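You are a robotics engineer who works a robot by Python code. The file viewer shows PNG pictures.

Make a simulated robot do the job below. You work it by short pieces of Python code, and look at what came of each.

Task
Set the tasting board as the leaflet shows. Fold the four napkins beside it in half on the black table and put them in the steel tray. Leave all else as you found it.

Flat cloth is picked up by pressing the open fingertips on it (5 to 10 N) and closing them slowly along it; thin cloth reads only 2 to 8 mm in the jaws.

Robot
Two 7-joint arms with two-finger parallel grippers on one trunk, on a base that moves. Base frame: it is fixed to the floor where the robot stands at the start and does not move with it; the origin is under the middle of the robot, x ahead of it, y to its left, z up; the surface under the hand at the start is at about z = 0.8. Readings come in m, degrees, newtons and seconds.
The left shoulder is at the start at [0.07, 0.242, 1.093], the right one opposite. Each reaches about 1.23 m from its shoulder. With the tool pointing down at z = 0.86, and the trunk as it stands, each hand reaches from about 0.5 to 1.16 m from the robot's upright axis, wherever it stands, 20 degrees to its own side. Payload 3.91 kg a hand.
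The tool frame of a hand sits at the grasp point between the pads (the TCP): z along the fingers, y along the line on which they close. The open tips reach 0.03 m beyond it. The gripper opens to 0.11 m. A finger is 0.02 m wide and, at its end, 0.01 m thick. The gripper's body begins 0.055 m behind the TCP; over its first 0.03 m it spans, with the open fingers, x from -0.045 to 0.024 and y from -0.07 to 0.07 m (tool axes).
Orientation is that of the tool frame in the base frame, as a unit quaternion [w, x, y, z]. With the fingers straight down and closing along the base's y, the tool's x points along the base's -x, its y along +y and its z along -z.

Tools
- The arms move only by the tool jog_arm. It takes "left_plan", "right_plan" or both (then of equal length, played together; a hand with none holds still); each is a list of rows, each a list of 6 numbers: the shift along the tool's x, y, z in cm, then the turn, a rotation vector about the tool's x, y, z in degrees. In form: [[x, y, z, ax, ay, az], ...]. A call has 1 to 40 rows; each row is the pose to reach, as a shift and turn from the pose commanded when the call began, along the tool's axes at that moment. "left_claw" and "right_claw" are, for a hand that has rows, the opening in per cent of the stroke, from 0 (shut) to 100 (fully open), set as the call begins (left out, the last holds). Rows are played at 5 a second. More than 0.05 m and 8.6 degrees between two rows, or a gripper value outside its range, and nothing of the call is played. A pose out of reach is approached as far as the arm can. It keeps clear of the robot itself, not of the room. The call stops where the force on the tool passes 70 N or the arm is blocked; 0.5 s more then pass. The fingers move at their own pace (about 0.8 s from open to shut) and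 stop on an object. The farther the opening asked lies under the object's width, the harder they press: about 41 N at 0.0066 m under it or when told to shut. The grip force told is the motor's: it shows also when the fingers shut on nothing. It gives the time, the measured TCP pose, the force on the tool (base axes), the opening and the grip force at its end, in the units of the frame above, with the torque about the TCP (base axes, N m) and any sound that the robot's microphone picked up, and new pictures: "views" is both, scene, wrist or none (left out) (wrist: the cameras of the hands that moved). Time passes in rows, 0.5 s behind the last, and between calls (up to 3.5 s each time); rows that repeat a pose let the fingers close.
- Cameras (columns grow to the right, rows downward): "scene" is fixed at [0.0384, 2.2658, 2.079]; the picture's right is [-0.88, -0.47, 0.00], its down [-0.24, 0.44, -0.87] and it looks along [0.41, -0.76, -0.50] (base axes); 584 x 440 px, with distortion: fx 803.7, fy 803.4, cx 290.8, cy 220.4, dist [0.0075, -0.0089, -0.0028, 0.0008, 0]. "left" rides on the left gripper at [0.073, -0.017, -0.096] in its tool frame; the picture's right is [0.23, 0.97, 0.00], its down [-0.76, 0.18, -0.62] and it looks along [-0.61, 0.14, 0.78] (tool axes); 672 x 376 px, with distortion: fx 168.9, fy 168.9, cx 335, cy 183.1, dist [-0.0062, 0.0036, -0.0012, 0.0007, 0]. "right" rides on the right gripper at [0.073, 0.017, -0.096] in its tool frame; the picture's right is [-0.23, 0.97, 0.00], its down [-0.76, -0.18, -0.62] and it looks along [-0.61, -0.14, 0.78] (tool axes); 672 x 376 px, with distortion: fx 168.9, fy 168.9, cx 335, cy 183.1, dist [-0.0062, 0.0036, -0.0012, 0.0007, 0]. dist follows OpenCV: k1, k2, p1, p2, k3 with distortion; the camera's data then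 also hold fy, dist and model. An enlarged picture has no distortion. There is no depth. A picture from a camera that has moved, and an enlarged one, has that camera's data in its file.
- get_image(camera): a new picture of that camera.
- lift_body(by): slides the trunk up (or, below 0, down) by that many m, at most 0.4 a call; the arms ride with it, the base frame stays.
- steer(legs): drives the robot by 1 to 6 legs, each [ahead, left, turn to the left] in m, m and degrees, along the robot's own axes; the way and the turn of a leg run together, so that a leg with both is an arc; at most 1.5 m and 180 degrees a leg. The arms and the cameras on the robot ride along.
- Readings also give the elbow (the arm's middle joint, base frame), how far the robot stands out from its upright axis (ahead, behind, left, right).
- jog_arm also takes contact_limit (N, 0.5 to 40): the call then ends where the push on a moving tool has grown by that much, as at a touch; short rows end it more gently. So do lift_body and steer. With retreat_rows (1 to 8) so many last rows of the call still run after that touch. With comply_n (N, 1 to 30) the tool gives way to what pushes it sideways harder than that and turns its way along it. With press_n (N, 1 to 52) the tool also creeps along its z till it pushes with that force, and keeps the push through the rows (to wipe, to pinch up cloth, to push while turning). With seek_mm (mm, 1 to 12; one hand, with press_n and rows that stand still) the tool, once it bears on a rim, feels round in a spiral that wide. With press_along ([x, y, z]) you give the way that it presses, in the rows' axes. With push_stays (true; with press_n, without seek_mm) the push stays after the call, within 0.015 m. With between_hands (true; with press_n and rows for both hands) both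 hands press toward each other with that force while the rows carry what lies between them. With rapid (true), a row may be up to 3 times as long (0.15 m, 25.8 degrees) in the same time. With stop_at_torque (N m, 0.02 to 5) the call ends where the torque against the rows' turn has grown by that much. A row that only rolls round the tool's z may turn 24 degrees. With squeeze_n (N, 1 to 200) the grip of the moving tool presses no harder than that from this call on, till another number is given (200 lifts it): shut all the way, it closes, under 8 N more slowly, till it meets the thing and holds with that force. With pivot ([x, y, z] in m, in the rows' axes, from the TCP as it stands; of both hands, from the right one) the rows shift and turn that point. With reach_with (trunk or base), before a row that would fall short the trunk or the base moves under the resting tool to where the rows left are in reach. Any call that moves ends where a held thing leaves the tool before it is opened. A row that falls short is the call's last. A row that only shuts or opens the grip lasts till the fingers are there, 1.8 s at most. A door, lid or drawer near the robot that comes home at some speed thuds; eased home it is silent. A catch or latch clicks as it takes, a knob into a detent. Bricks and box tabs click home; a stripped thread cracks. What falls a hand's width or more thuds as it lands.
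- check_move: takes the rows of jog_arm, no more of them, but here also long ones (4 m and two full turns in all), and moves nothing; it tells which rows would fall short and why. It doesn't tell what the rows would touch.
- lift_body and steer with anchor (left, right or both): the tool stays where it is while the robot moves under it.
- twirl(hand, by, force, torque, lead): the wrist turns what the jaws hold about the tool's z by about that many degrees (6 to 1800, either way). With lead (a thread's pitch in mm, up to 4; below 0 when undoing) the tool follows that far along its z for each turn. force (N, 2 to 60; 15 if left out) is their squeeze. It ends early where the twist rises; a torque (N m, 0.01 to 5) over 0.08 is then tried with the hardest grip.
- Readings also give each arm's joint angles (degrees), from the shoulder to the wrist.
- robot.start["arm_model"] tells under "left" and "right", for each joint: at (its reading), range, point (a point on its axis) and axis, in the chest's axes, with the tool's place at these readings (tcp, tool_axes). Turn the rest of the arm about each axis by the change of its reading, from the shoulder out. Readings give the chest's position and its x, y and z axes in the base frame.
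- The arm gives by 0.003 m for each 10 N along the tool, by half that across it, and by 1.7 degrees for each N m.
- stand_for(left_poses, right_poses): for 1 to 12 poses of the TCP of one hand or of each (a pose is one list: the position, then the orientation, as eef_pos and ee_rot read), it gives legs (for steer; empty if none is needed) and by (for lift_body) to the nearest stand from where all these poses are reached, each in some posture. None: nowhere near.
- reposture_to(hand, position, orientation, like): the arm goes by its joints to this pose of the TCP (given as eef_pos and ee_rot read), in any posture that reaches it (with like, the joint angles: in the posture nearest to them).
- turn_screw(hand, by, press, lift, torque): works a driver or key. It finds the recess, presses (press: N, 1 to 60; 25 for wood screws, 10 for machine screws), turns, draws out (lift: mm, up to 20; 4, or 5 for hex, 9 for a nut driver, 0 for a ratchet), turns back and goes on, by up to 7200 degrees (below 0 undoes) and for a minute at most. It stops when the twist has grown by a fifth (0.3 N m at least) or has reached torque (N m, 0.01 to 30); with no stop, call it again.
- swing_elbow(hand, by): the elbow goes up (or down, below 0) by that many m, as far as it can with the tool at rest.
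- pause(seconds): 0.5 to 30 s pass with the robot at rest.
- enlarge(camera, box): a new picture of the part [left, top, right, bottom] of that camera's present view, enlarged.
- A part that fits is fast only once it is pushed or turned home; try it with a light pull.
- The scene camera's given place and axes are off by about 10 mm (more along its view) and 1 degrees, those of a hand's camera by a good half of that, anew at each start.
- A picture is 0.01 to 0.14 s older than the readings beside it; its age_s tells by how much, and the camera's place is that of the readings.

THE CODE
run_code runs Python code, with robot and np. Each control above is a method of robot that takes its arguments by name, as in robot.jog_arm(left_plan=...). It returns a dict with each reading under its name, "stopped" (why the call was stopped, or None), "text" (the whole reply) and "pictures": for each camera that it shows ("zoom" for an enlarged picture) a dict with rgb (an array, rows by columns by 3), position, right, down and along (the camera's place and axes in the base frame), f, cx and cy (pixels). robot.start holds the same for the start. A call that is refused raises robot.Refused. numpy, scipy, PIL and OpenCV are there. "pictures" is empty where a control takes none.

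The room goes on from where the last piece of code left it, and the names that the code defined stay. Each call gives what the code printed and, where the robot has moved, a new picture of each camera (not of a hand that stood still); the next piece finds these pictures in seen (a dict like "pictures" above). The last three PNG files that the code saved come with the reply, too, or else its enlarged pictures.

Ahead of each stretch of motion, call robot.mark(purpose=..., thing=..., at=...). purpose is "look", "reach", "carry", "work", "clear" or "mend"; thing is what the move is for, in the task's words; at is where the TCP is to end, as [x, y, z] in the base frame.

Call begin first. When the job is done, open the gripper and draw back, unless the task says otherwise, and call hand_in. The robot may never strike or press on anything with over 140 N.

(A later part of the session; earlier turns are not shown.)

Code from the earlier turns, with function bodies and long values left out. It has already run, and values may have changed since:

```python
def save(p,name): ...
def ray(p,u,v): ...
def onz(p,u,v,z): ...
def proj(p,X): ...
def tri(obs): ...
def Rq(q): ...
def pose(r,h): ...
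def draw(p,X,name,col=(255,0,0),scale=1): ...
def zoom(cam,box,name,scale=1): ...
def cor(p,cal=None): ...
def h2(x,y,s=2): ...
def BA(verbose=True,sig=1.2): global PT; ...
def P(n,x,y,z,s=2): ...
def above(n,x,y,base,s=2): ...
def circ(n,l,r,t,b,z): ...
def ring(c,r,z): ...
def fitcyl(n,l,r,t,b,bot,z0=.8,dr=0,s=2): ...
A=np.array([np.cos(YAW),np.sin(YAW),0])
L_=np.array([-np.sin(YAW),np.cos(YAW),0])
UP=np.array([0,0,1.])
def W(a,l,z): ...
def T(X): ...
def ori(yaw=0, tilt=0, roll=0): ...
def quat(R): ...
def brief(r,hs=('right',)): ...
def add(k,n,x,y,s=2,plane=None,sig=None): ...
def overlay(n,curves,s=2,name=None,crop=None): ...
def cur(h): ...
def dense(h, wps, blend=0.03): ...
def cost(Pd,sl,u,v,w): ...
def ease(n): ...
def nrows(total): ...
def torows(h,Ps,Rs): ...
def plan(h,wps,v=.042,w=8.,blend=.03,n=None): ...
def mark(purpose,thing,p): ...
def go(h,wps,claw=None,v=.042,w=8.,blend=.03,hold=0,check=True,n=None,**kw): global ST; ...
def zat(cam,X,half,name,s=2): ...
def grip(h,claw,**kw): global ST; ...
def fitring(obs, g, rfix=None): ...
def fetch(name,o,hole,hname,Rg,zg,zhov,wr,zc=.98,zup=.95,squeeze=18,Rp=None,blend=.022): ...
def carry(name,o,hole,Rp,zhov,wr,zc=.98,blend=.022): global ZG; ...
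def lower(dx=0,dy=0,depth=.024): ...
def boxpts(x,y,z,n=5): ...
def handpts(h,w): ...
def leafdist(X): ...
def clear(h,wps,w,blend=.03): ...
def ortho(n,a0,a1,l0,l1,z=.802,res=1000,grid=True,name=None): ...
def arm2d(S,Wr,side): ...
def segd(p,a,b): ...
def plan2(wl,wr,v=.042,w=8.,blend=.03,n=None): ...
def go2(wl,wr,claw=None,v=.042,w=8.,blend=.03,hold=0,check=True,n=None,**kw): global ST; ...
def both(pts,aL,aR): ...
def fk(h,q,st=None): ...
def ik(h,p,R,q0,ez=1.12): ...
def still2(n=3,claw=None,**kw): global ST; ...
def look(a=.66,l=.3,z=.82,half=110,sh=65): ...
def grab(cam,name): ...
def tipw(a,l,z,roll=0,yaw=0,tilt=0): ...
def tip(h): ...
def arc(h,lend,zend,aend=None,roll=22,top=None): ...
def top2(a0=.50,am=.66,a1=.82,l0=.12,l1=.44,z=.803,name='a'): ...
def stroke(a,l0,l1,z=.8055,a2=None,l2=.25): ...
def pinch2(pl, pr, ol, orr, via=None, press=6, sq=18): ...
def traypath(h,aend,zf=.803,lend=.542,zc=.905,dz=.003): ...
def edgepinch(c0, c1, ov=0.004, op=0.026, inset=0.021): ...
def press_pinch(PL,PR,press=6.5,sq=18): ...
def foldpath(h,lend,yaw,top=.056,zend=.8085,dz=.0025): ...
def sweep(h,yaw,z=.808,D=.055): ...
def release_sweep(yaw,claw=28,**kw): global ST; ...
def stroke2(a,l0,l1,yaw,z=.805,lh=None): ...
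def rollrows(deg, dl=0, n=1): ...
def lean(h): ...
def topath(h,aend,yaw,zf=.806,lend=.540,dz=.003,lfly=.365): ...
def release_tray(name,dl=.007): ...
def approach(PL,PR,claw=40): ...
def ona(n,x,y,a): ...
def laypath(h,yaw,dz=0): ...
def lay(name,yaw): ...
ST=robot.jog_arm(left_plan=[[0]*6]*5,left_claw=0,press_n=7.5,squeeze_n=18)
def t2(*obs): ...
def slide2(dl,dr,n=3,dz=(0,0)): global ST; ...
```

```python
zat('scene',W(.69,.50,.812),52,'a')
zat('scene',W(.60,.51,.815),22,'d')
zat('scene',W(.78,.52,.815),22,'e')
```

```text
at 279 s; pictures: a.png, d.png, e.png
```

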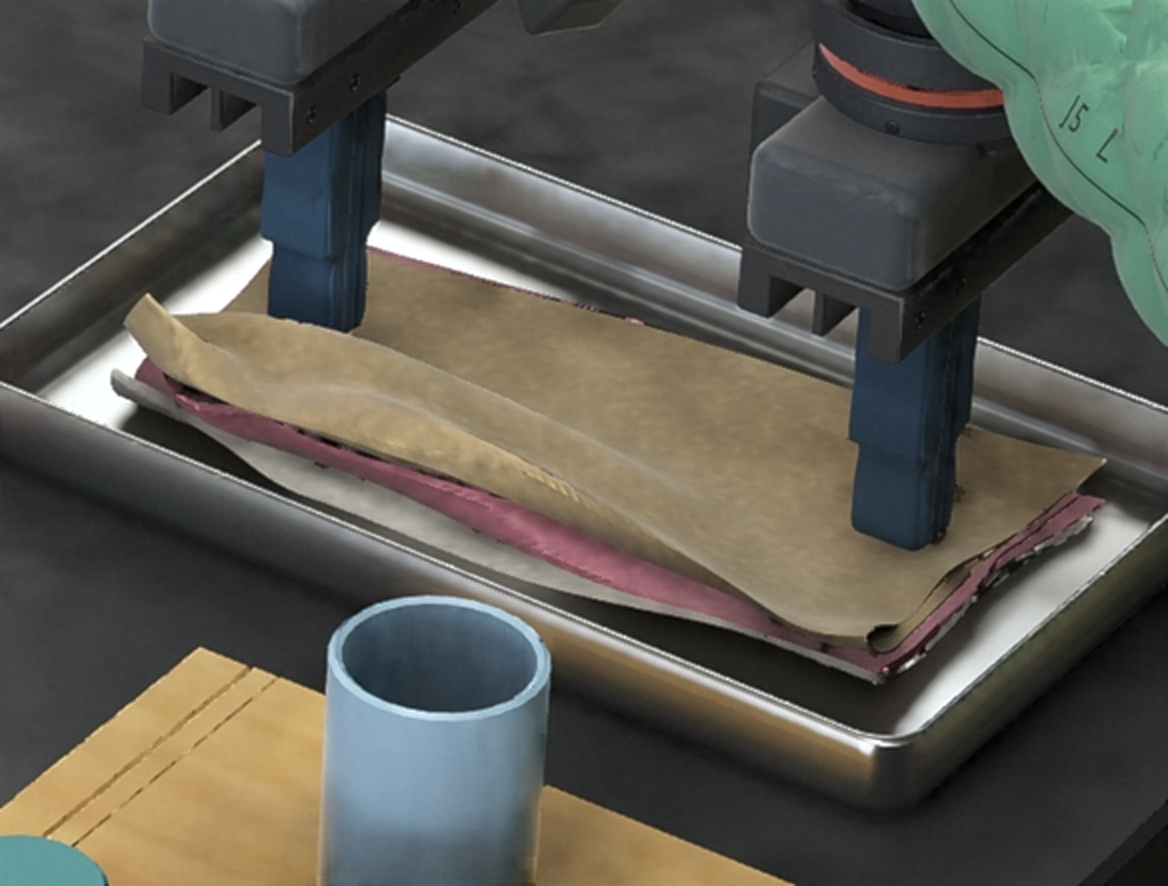

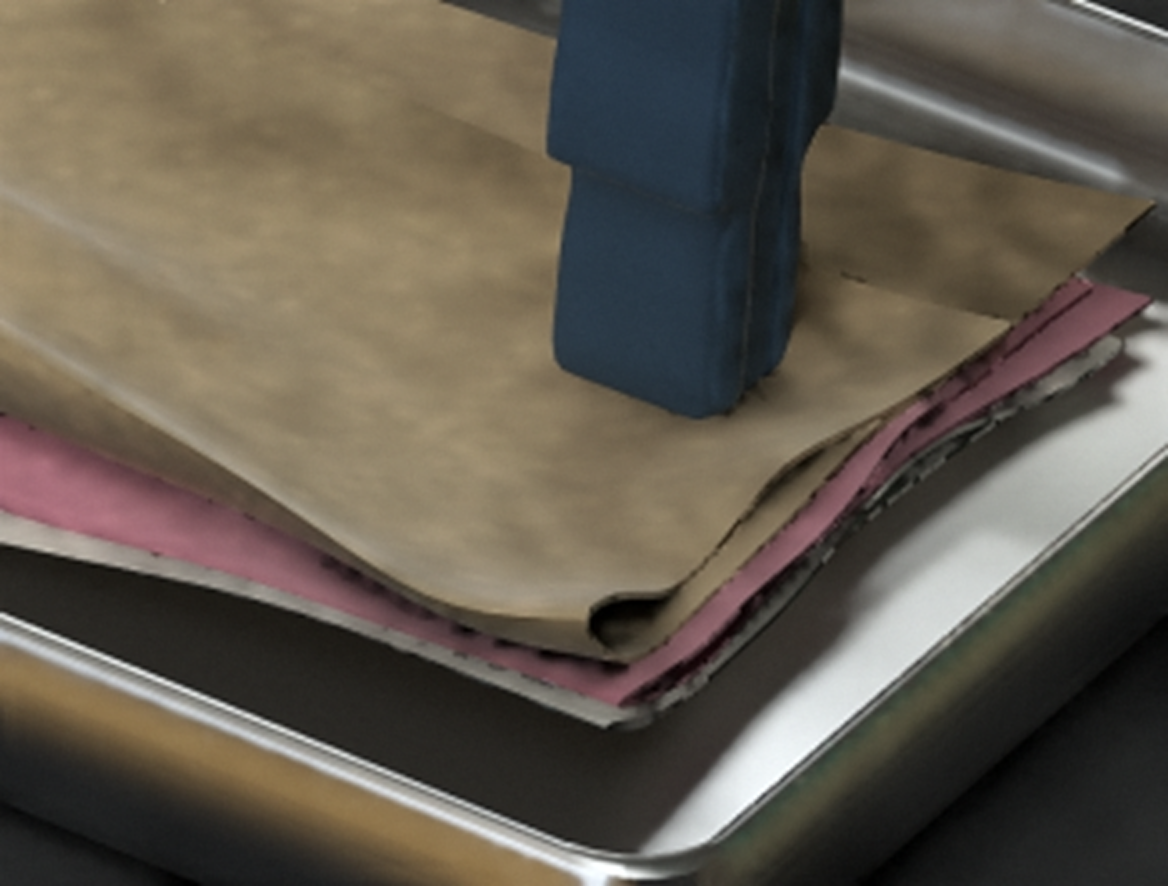

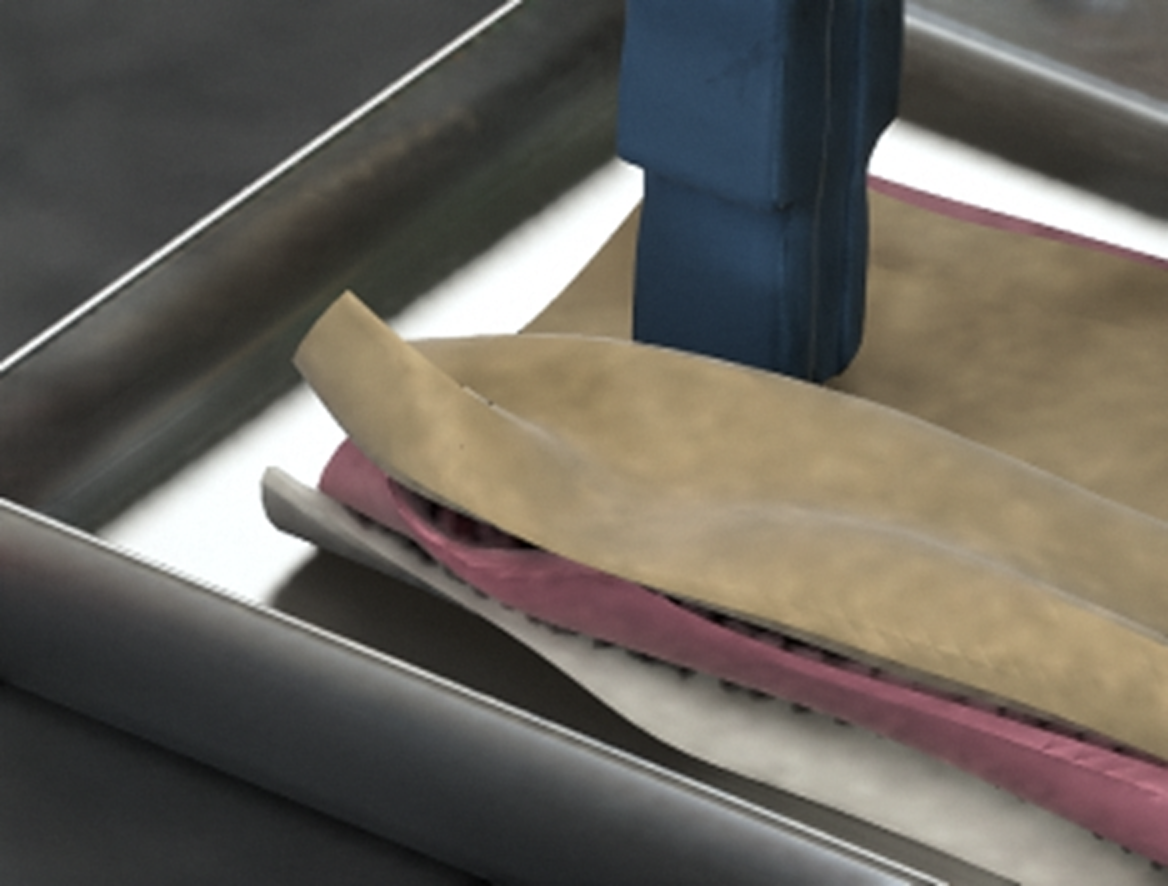

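```python
mark('mend','tan napkin',(.604,.525,.842))
wl=[tipw(.609,.478,.832),tipw(.604,.540,.840),tipw(.604,.541,.8122),tipw(.604,.525,.8122)]
wr=[tipw(.782,.486,.836),tipw(.780,.541,.846),tipw(.780,.542,.8128),tipw(.780,.526,.8128)]
go2(wl,wr,v=.016,blend=.006)
print(tip('left'),tip('right'))
top2(a0=.52,am=.70,a1=.86,l0=.38,l1=.62,z=.808)
zat('right',W(.77,.49,.808),90,'b')
zat('left',W(.61,.49,.808),100,'c')
```

```text
stopped None | t 281.3
left T [0.6042 0.525  0.8414] F [ 0.6 -0.  -0.1] tq [0.02 0.06 0.01] w 0.0 gf 23.8 q [77.1, 54.3, -83.5, 116.4, 80.8, -89.6, 34.3] elb [0.16 0.77 1.05]
right T [0.7801 0.5262 0.8418] F [0.2 0.5 0.2] tq [-0.05  0.02  0.  ] w 0.0 gf 23.4 q [83.4, 8.5, -89.0, 75.8, 83.1, -88.3, 94.5] elb [0.78 0.02 1.06]
   rows 10 err [array([ 0.2,  0. , -0.8]), array([ 0.1,  0.2, -1. ])]
[0.6043 0.525  0.8114] [0.7802 0.5261 0.8118]
at 281 s; pictures: scene, right, left, a.png, b.png, c.png
```

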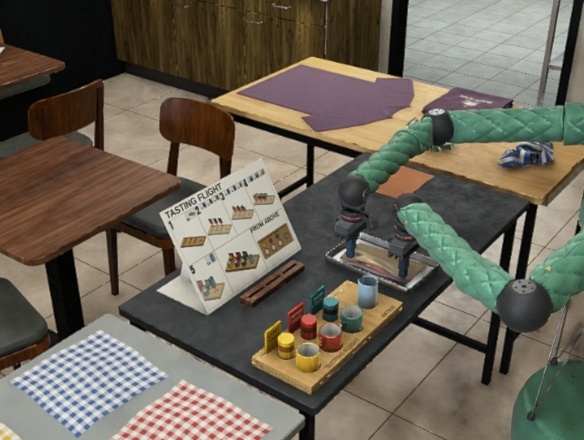

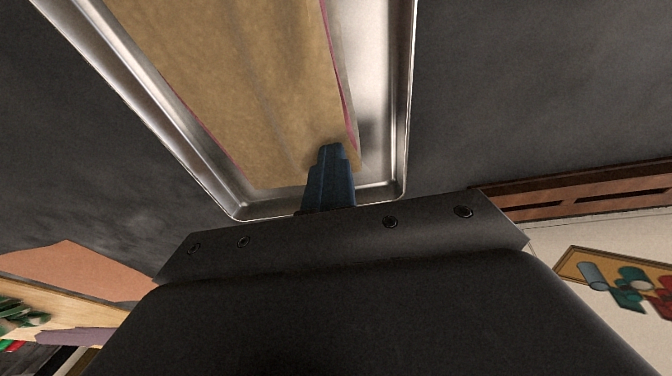

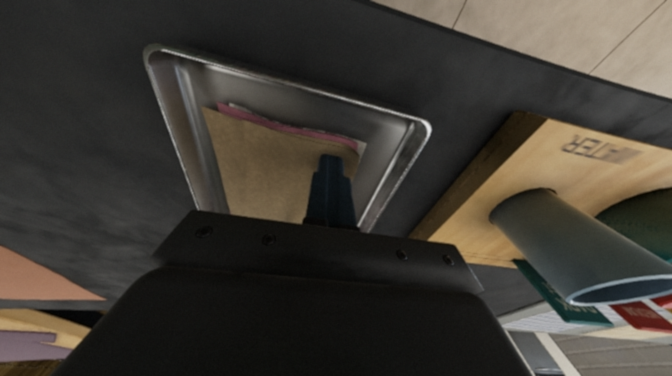

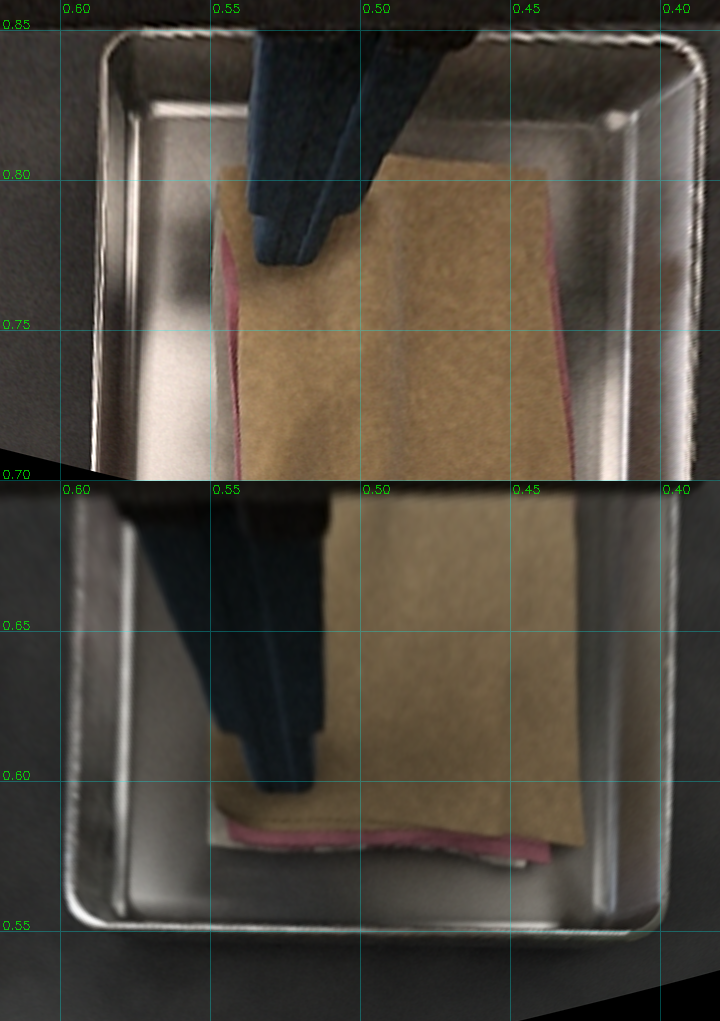

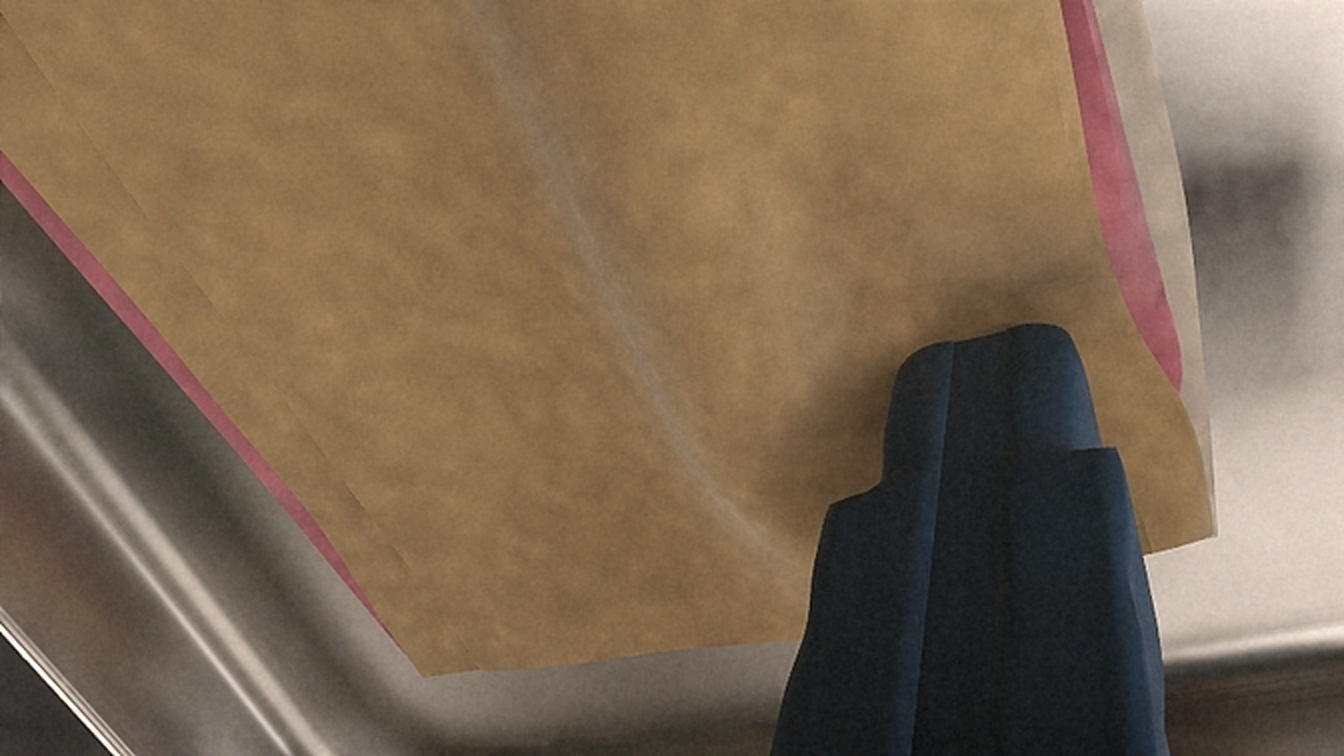

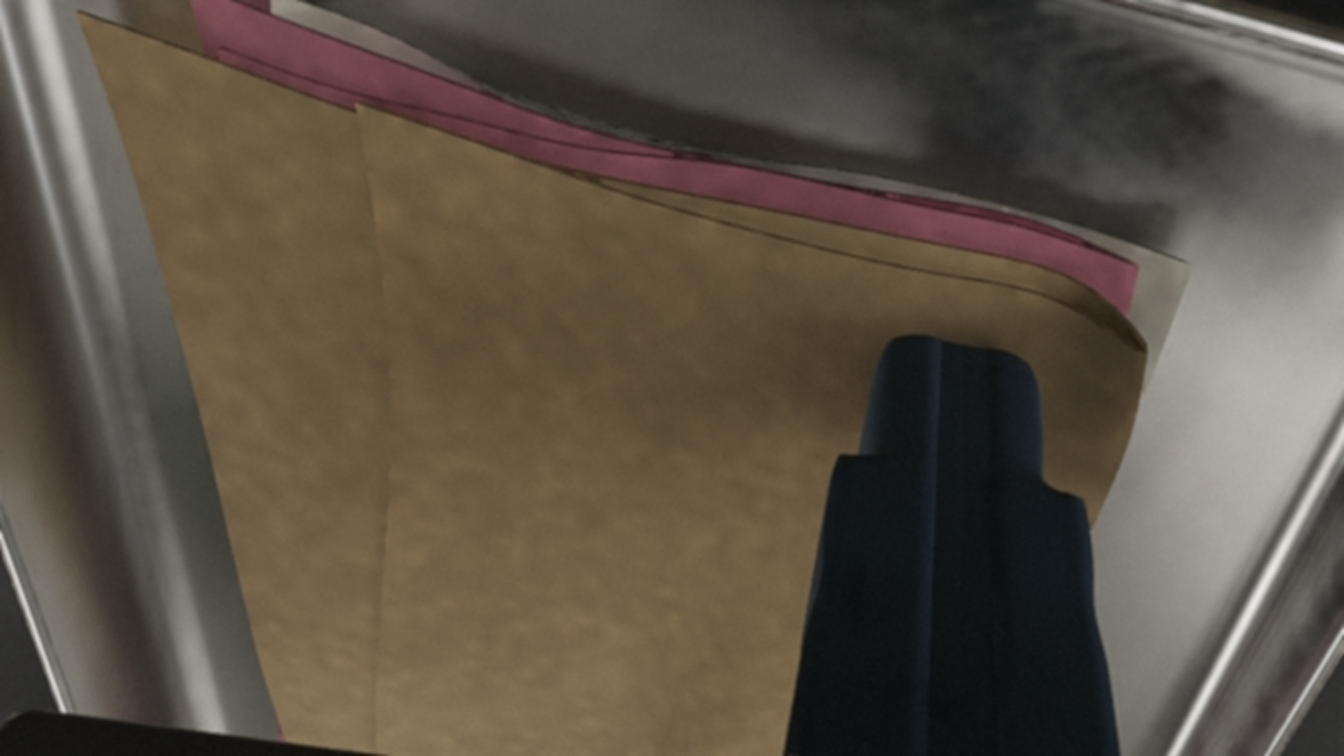

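```python
def slide1(h,d,dz=0,n=2,da=0):
    global ST
    R=cur(h)[1]; rows=[]
    if dz: rows.append(list(R.T@(UP*dz)*100)+[0,0,0])
    rows+=[list(R.T@((L_*d+A*da)*(i+1)/n+UP*dz)*100)+[0,0,0] for i in range(n)]
    ST=robot.jog_arm(**{h+'_plan':rows}); brief(ST,('left','right')); print(tip(h))
mark('mend','tan napkin',(.604,.515,.840))
slide1('left',-.010,dz=-.0015)
zat('left',W(.61,.49,.808),100,'c')
top2(a0=.52,am=.70,a1=.86,l0=.38,l1=.62,z=.808)
```

```text
stopped None | t 282.2
left T [0.6048 0.5143 0.8403] F [ 0.5 -0.  -0.1] tq [0.02 0.05 0.01] w 0.0 gf 23.2 q [76.9, 53.7, -83.5, 116.9, 80.6, -89.7, 35.5] elb [0.17 0.77 1.05]
right T [0.7805 0.526  0.8421] F [0.2 0.5 0.2] tq [-0.04  0.03  0.  ] w 0.0 gf 23.3 q [83.5, 8.5, -89.0, 75.7, 83.1, -88.3, 94.5] elb [0.78 0.02 1.06]
[0.6049 0.5143 0.8103]
at 282 s; pictures: scene, left, c.png, a.png
```

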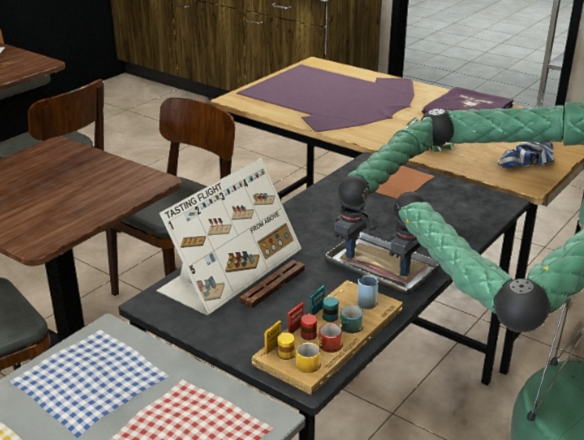

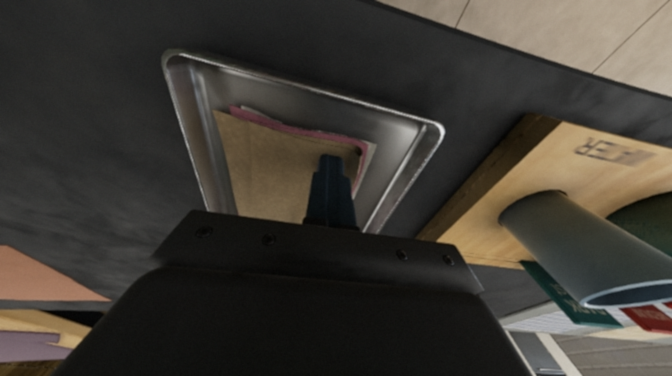

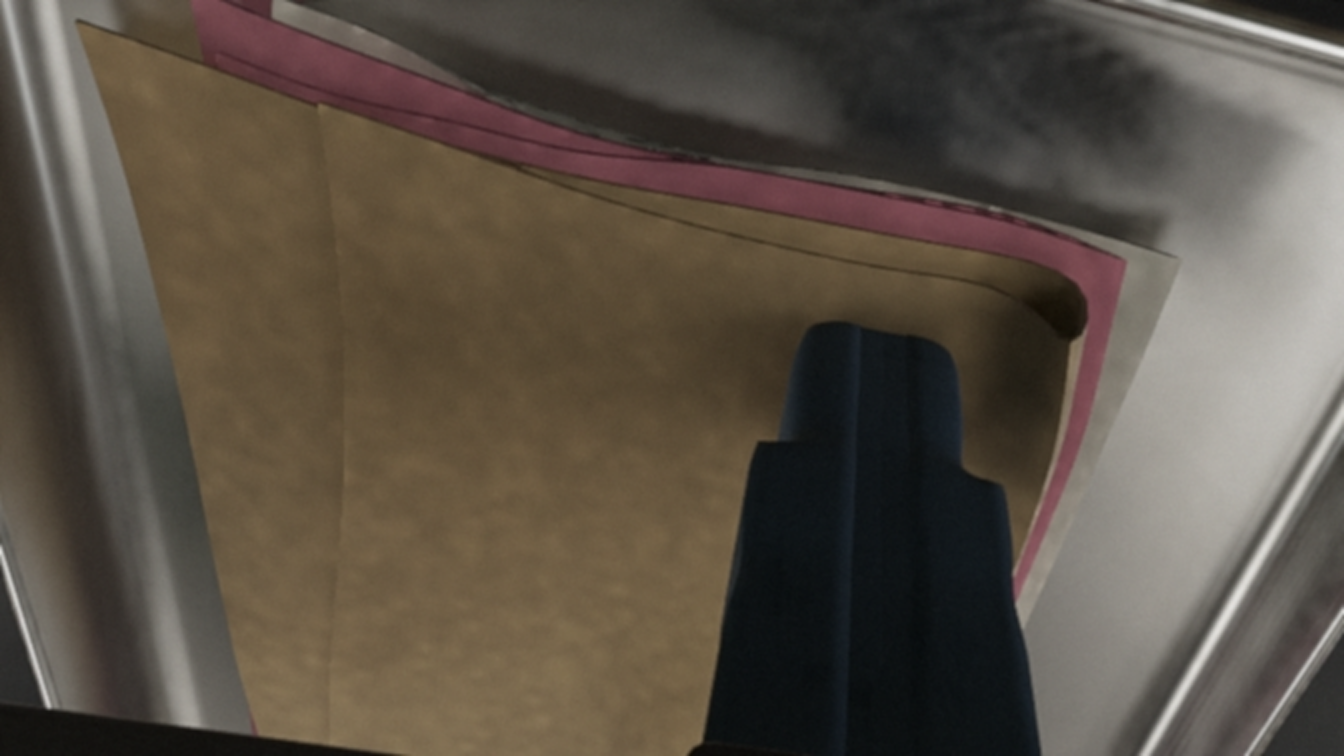

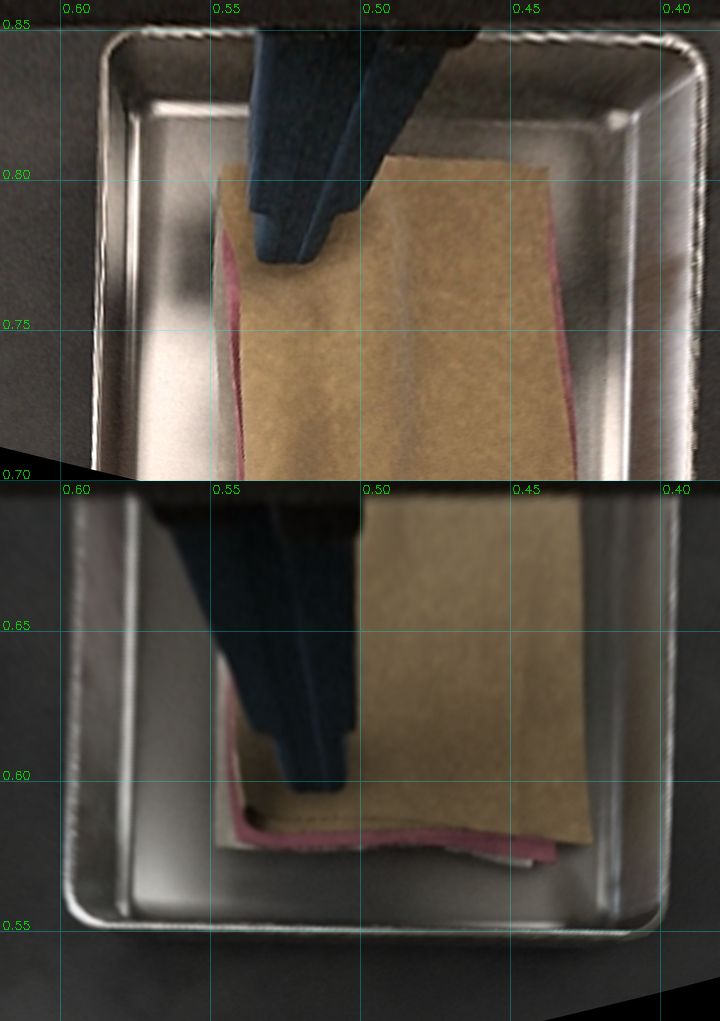

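```python
slide1('left',-.015,n=3)
zat('left',W(.61,.48,.808),100,'c')
zat('scene',W(.69,.50,.812),52,'d')
top2(a0=.52,am=.70,a1=.86,l0=.38,l1=.62,z=.808)
```

```text
stopped None | t 283.2
left T [0.604  0.4999 0.8403] F [ 0.4 -0.1 -0.2] tq [0.03 0.03 0.01] w 0.0 gf 23.3 q [76.7, 52.9, -83.4, 117.9, 80.3, -90.0, 37.2] elb [0.18 0.76 1.04]
right T [0.7805 0.5261 0.8421] F [0.1 0.5 0.1] tq [-0.05  0.02  0.  ] w 0.0 gf 23.0 q [83.5, 8.5, -89.0, 75.7, 83.1, -88.3, 94.5] elb [0.78 0.02 1.06]
[0.604  0.4999 0.8103]
at 283 s; pictures: scene, left, c.png, d.png, a.png
```

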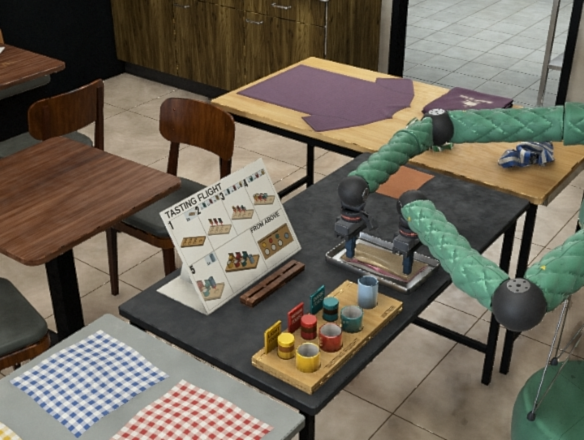

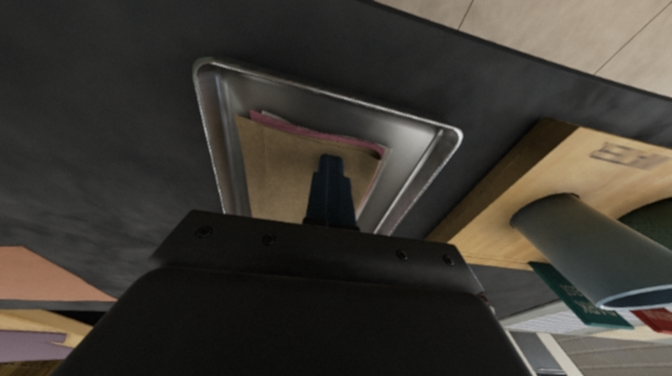

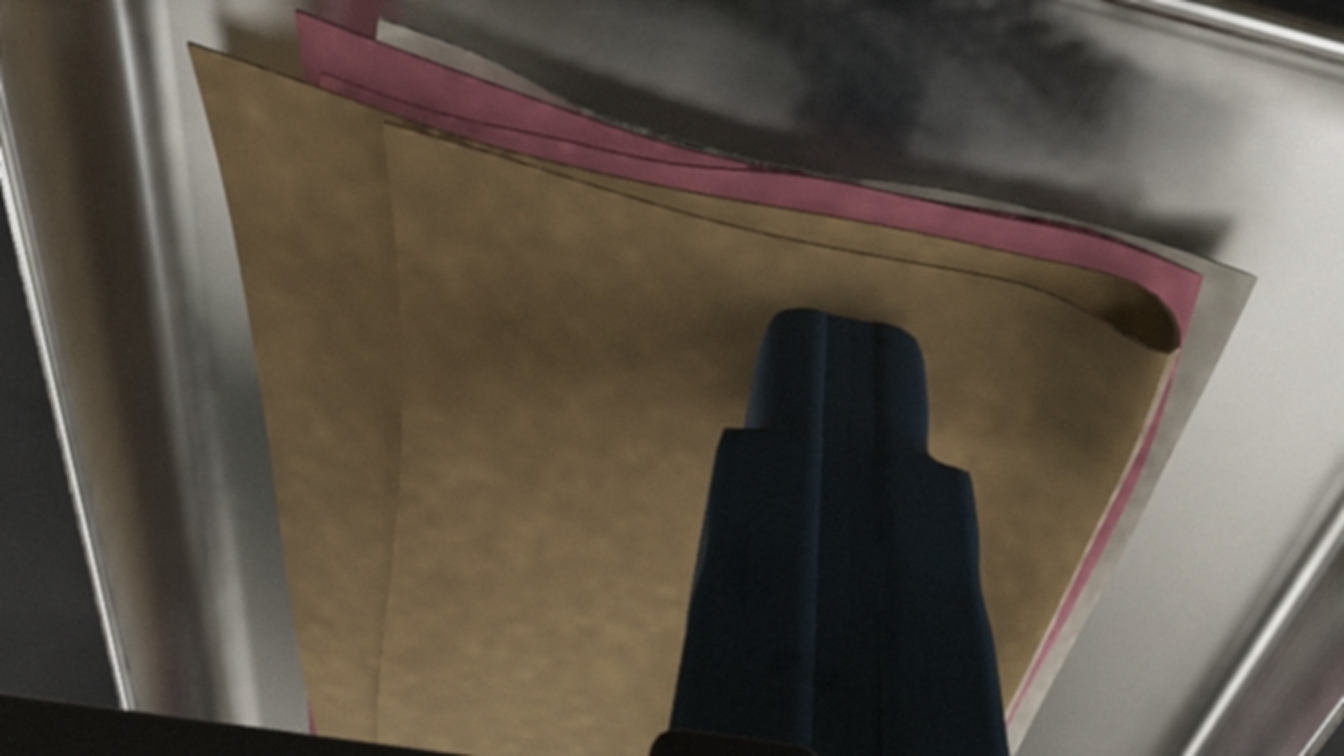

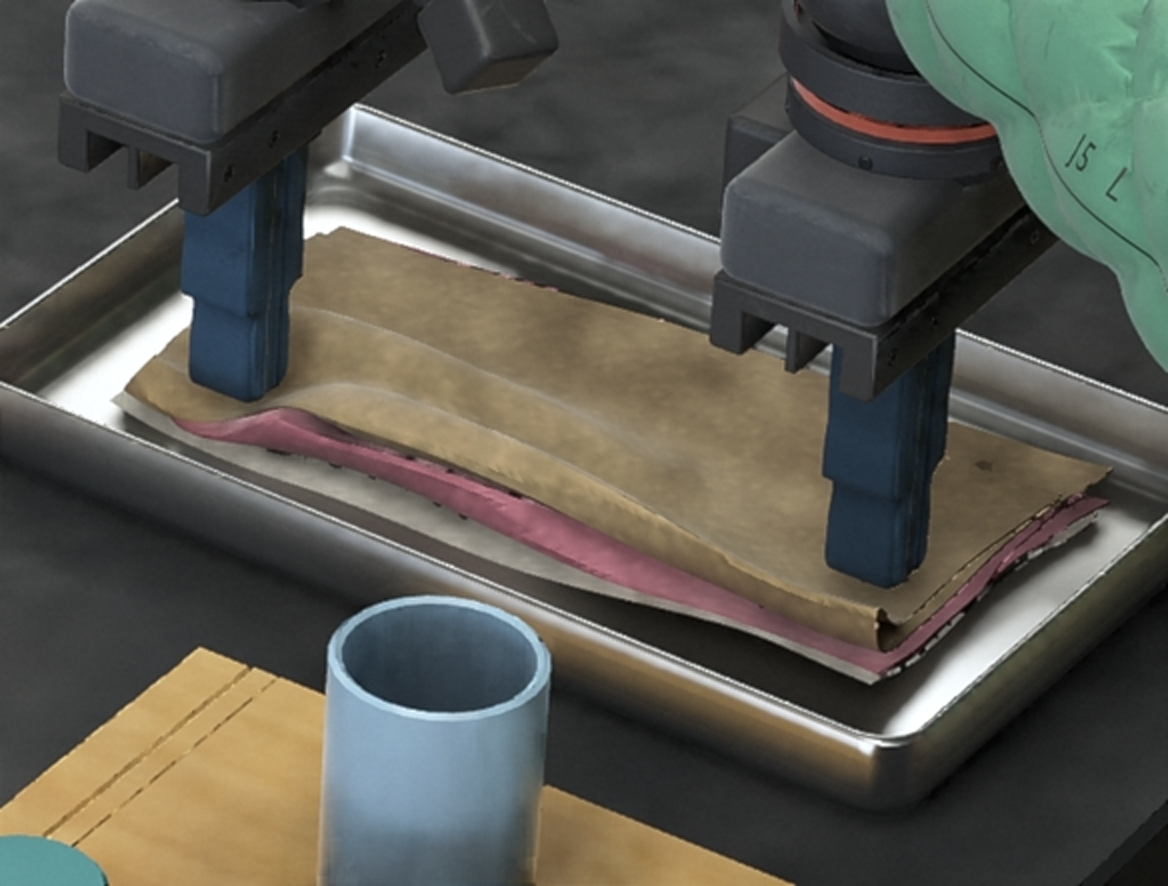

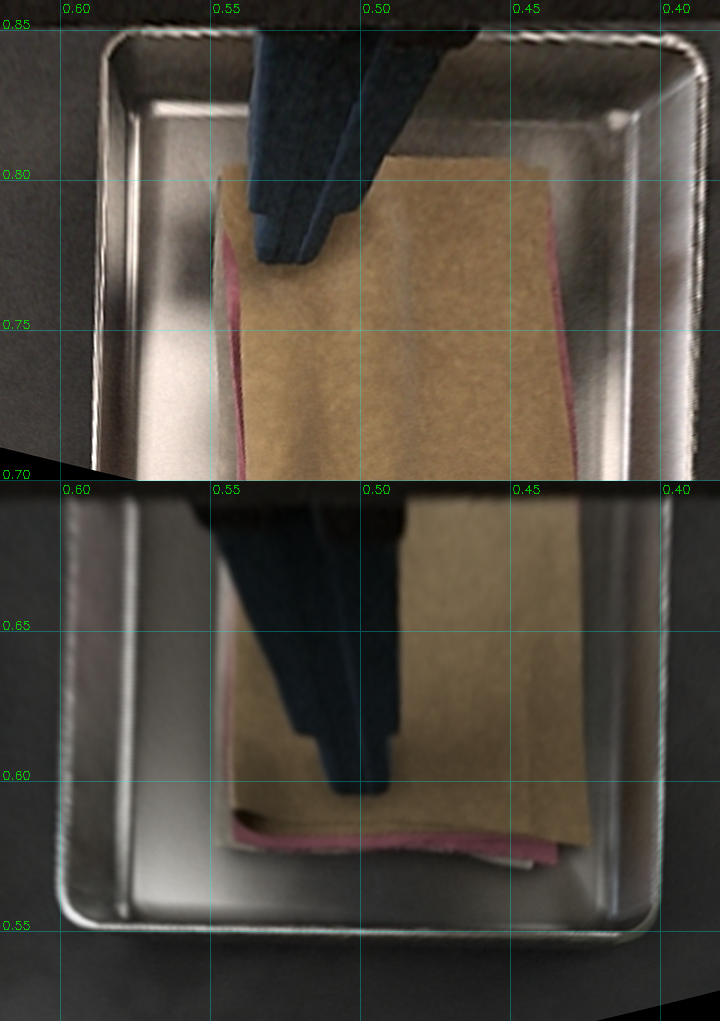

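```python
slide1('left',-.012,dz=-.0007,n=3)
zat('left',W(.61,.48,.808),100,'c')
top2(a0=.52,am=.70,a1=.86,l0=.38,l1=.62,z=.808)
```

```text
stopped None | t 284.3
left T [0.604  0.4878 0.8395] F [ 0.5  0.3 -0.1] tq [-0.01  0.04  0.  ] w 0.0 gf 23.7 q [76.5, 52.1, -83.4, 118.5, 80.1, -90.2, 38.6] elb [0.18 0.76 1.04]
right T [0.7805 0.5261 0.8421] F [0.3 0.3 0. ] tq [-0.03  0.04 -0.01] w 0.0 gf 23.4 q [83.5, 8.5, -89.0, 75.7, 83.1, -88.3, 94.5] elb [0.78 0.02 1.06]
[0.6041 0.4879 0.8095]
at 284 s; pictures: scene, left, c.png, a.png
```

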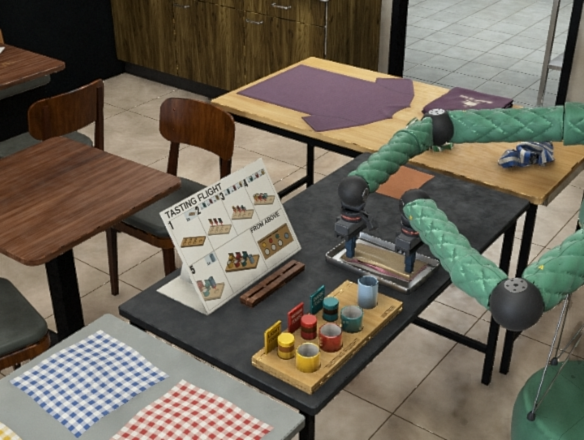

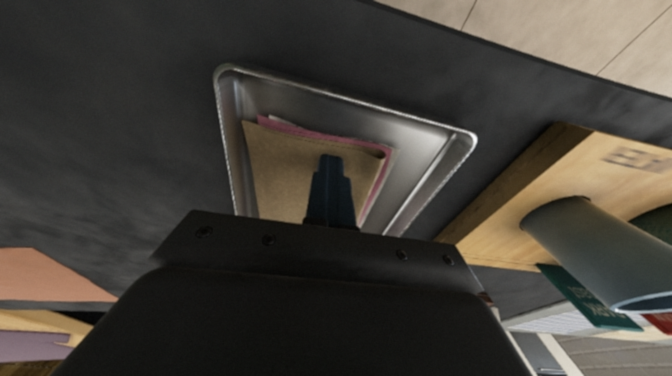

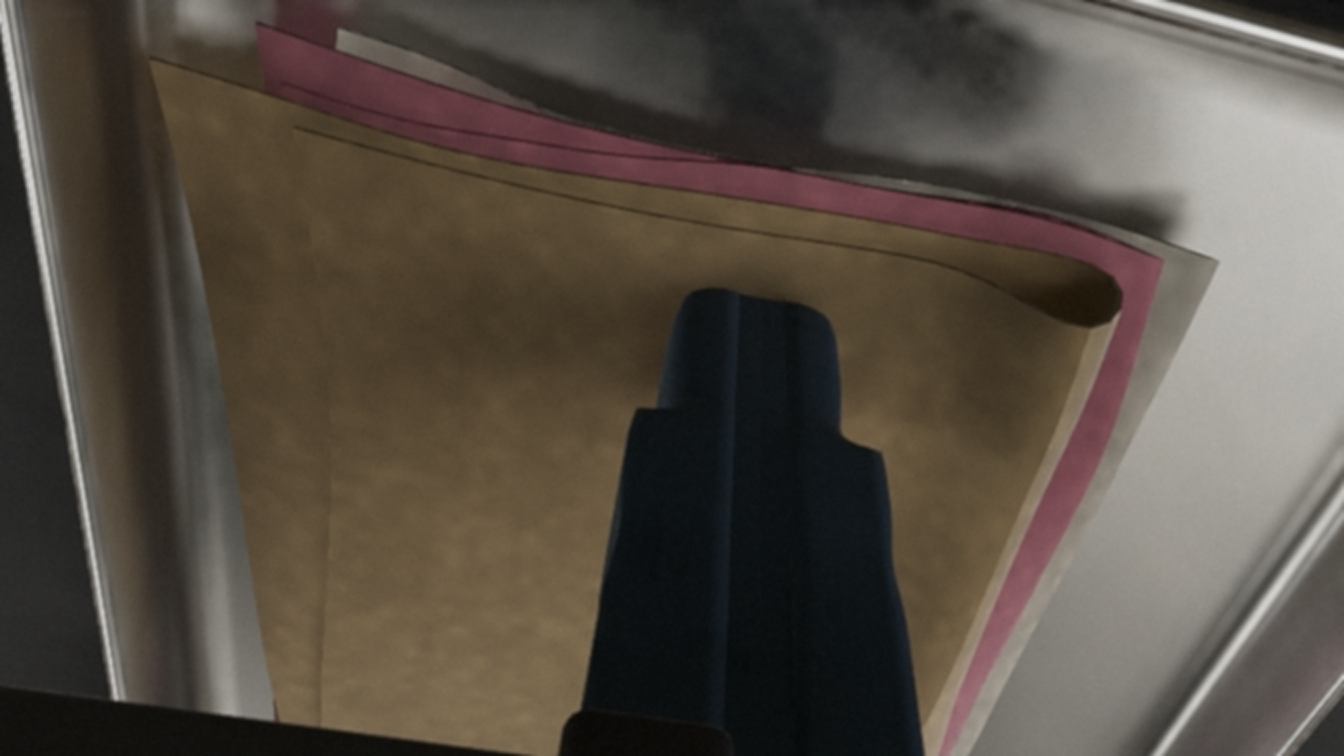

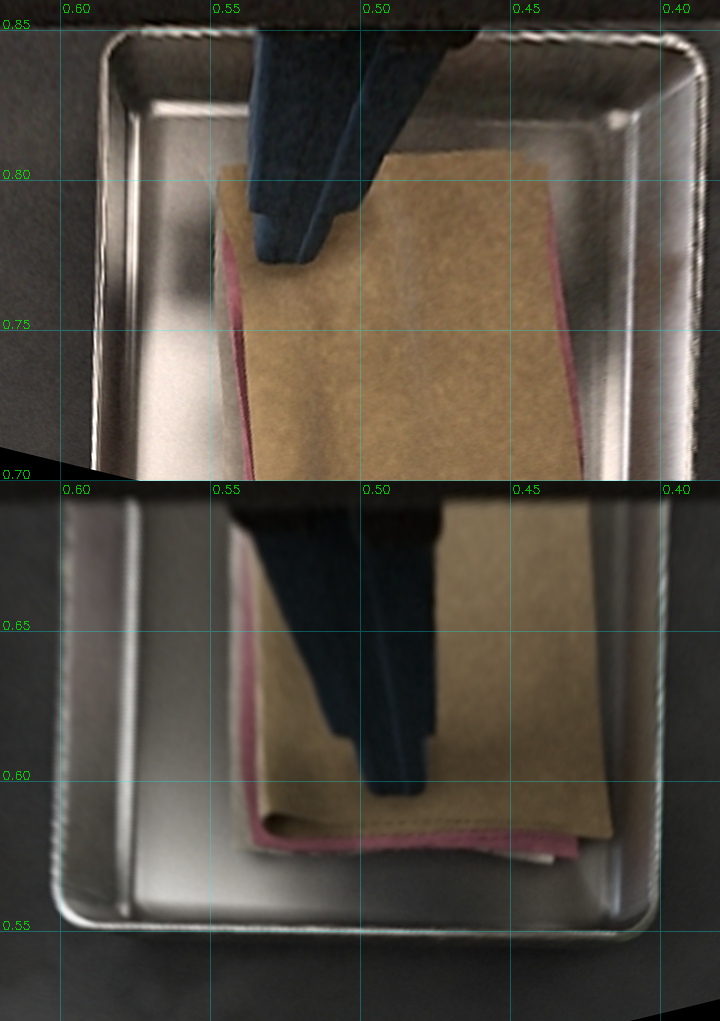

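```python
mark('mend','tan napkin',(.604,.499,.8385))
slide1('left',.011,dz=-.0011,n=2)
mark('clear','tan napkin',(.62,.48,.90))
go2([tipw(.604,.499,.835),tipw(.615,.485,.872)],[tipw(.7805,.526,.84),tipw(.795,.49,.872)],v=.025,blend=.015)
top2(a0=.52,am=.70,a1=.86,l0=.38,l1=.62,z=.81)
zat('left',W(.61,.48,.808),80,'c')
zat('scene',W(.69,.50,.812),52,'d')
```

```text
stopped None | t 285.3
left T [0.604  0.4981 0.8386] F [ 0.7 -0.4  1.1] tq [0.   0.05 0.01] w 0.0 gf 23.2 q [76.4, 52.8, -83.3, 117.9, 80.2, -90.0, 37.3] elb [0.18 0.76 1.04]
right T [0.7804 0.5262 0.8421] F [0.3 0.3 0.1] tq [-0.03  0.03  0.01] w 0.0 gf 23.2 q [83.4, 8.5, -89.0, 75.7, 83.1, -88.3, 94.5] elb [0.78 0.02 1.06]
[0.6041 0.4981 0.8086]
stopped None | t 286.6
left T [0.6148 0.4854 0.9022] F [ 0.5 -0.   0. ] tq [0.   0.05 0.01] w 0.0 gf 24.0 q [80.8, 51.2, -81.2, 118.1, 84.9, -93.9, 39.0] elb [0.2  0.76 1.07]
right T [0.7947 0.4895 0.9027] F [ 0.2  0.1 -0.1] tq [-0.01  0.03  0.  ] w 0.0 gf 23.3 q [86.0, 12.9, -86.1, 80.6, 85.3, -91.8, 95.2] elb [ 0.79 -0.02  1.09]
   rows 5 err [array([-0.2,  0.4,  0.2]), array([-0.3, -0.5,  0.7])]
at 287 s; pictures: scene, right, left, a.png, c.png, d.png
```

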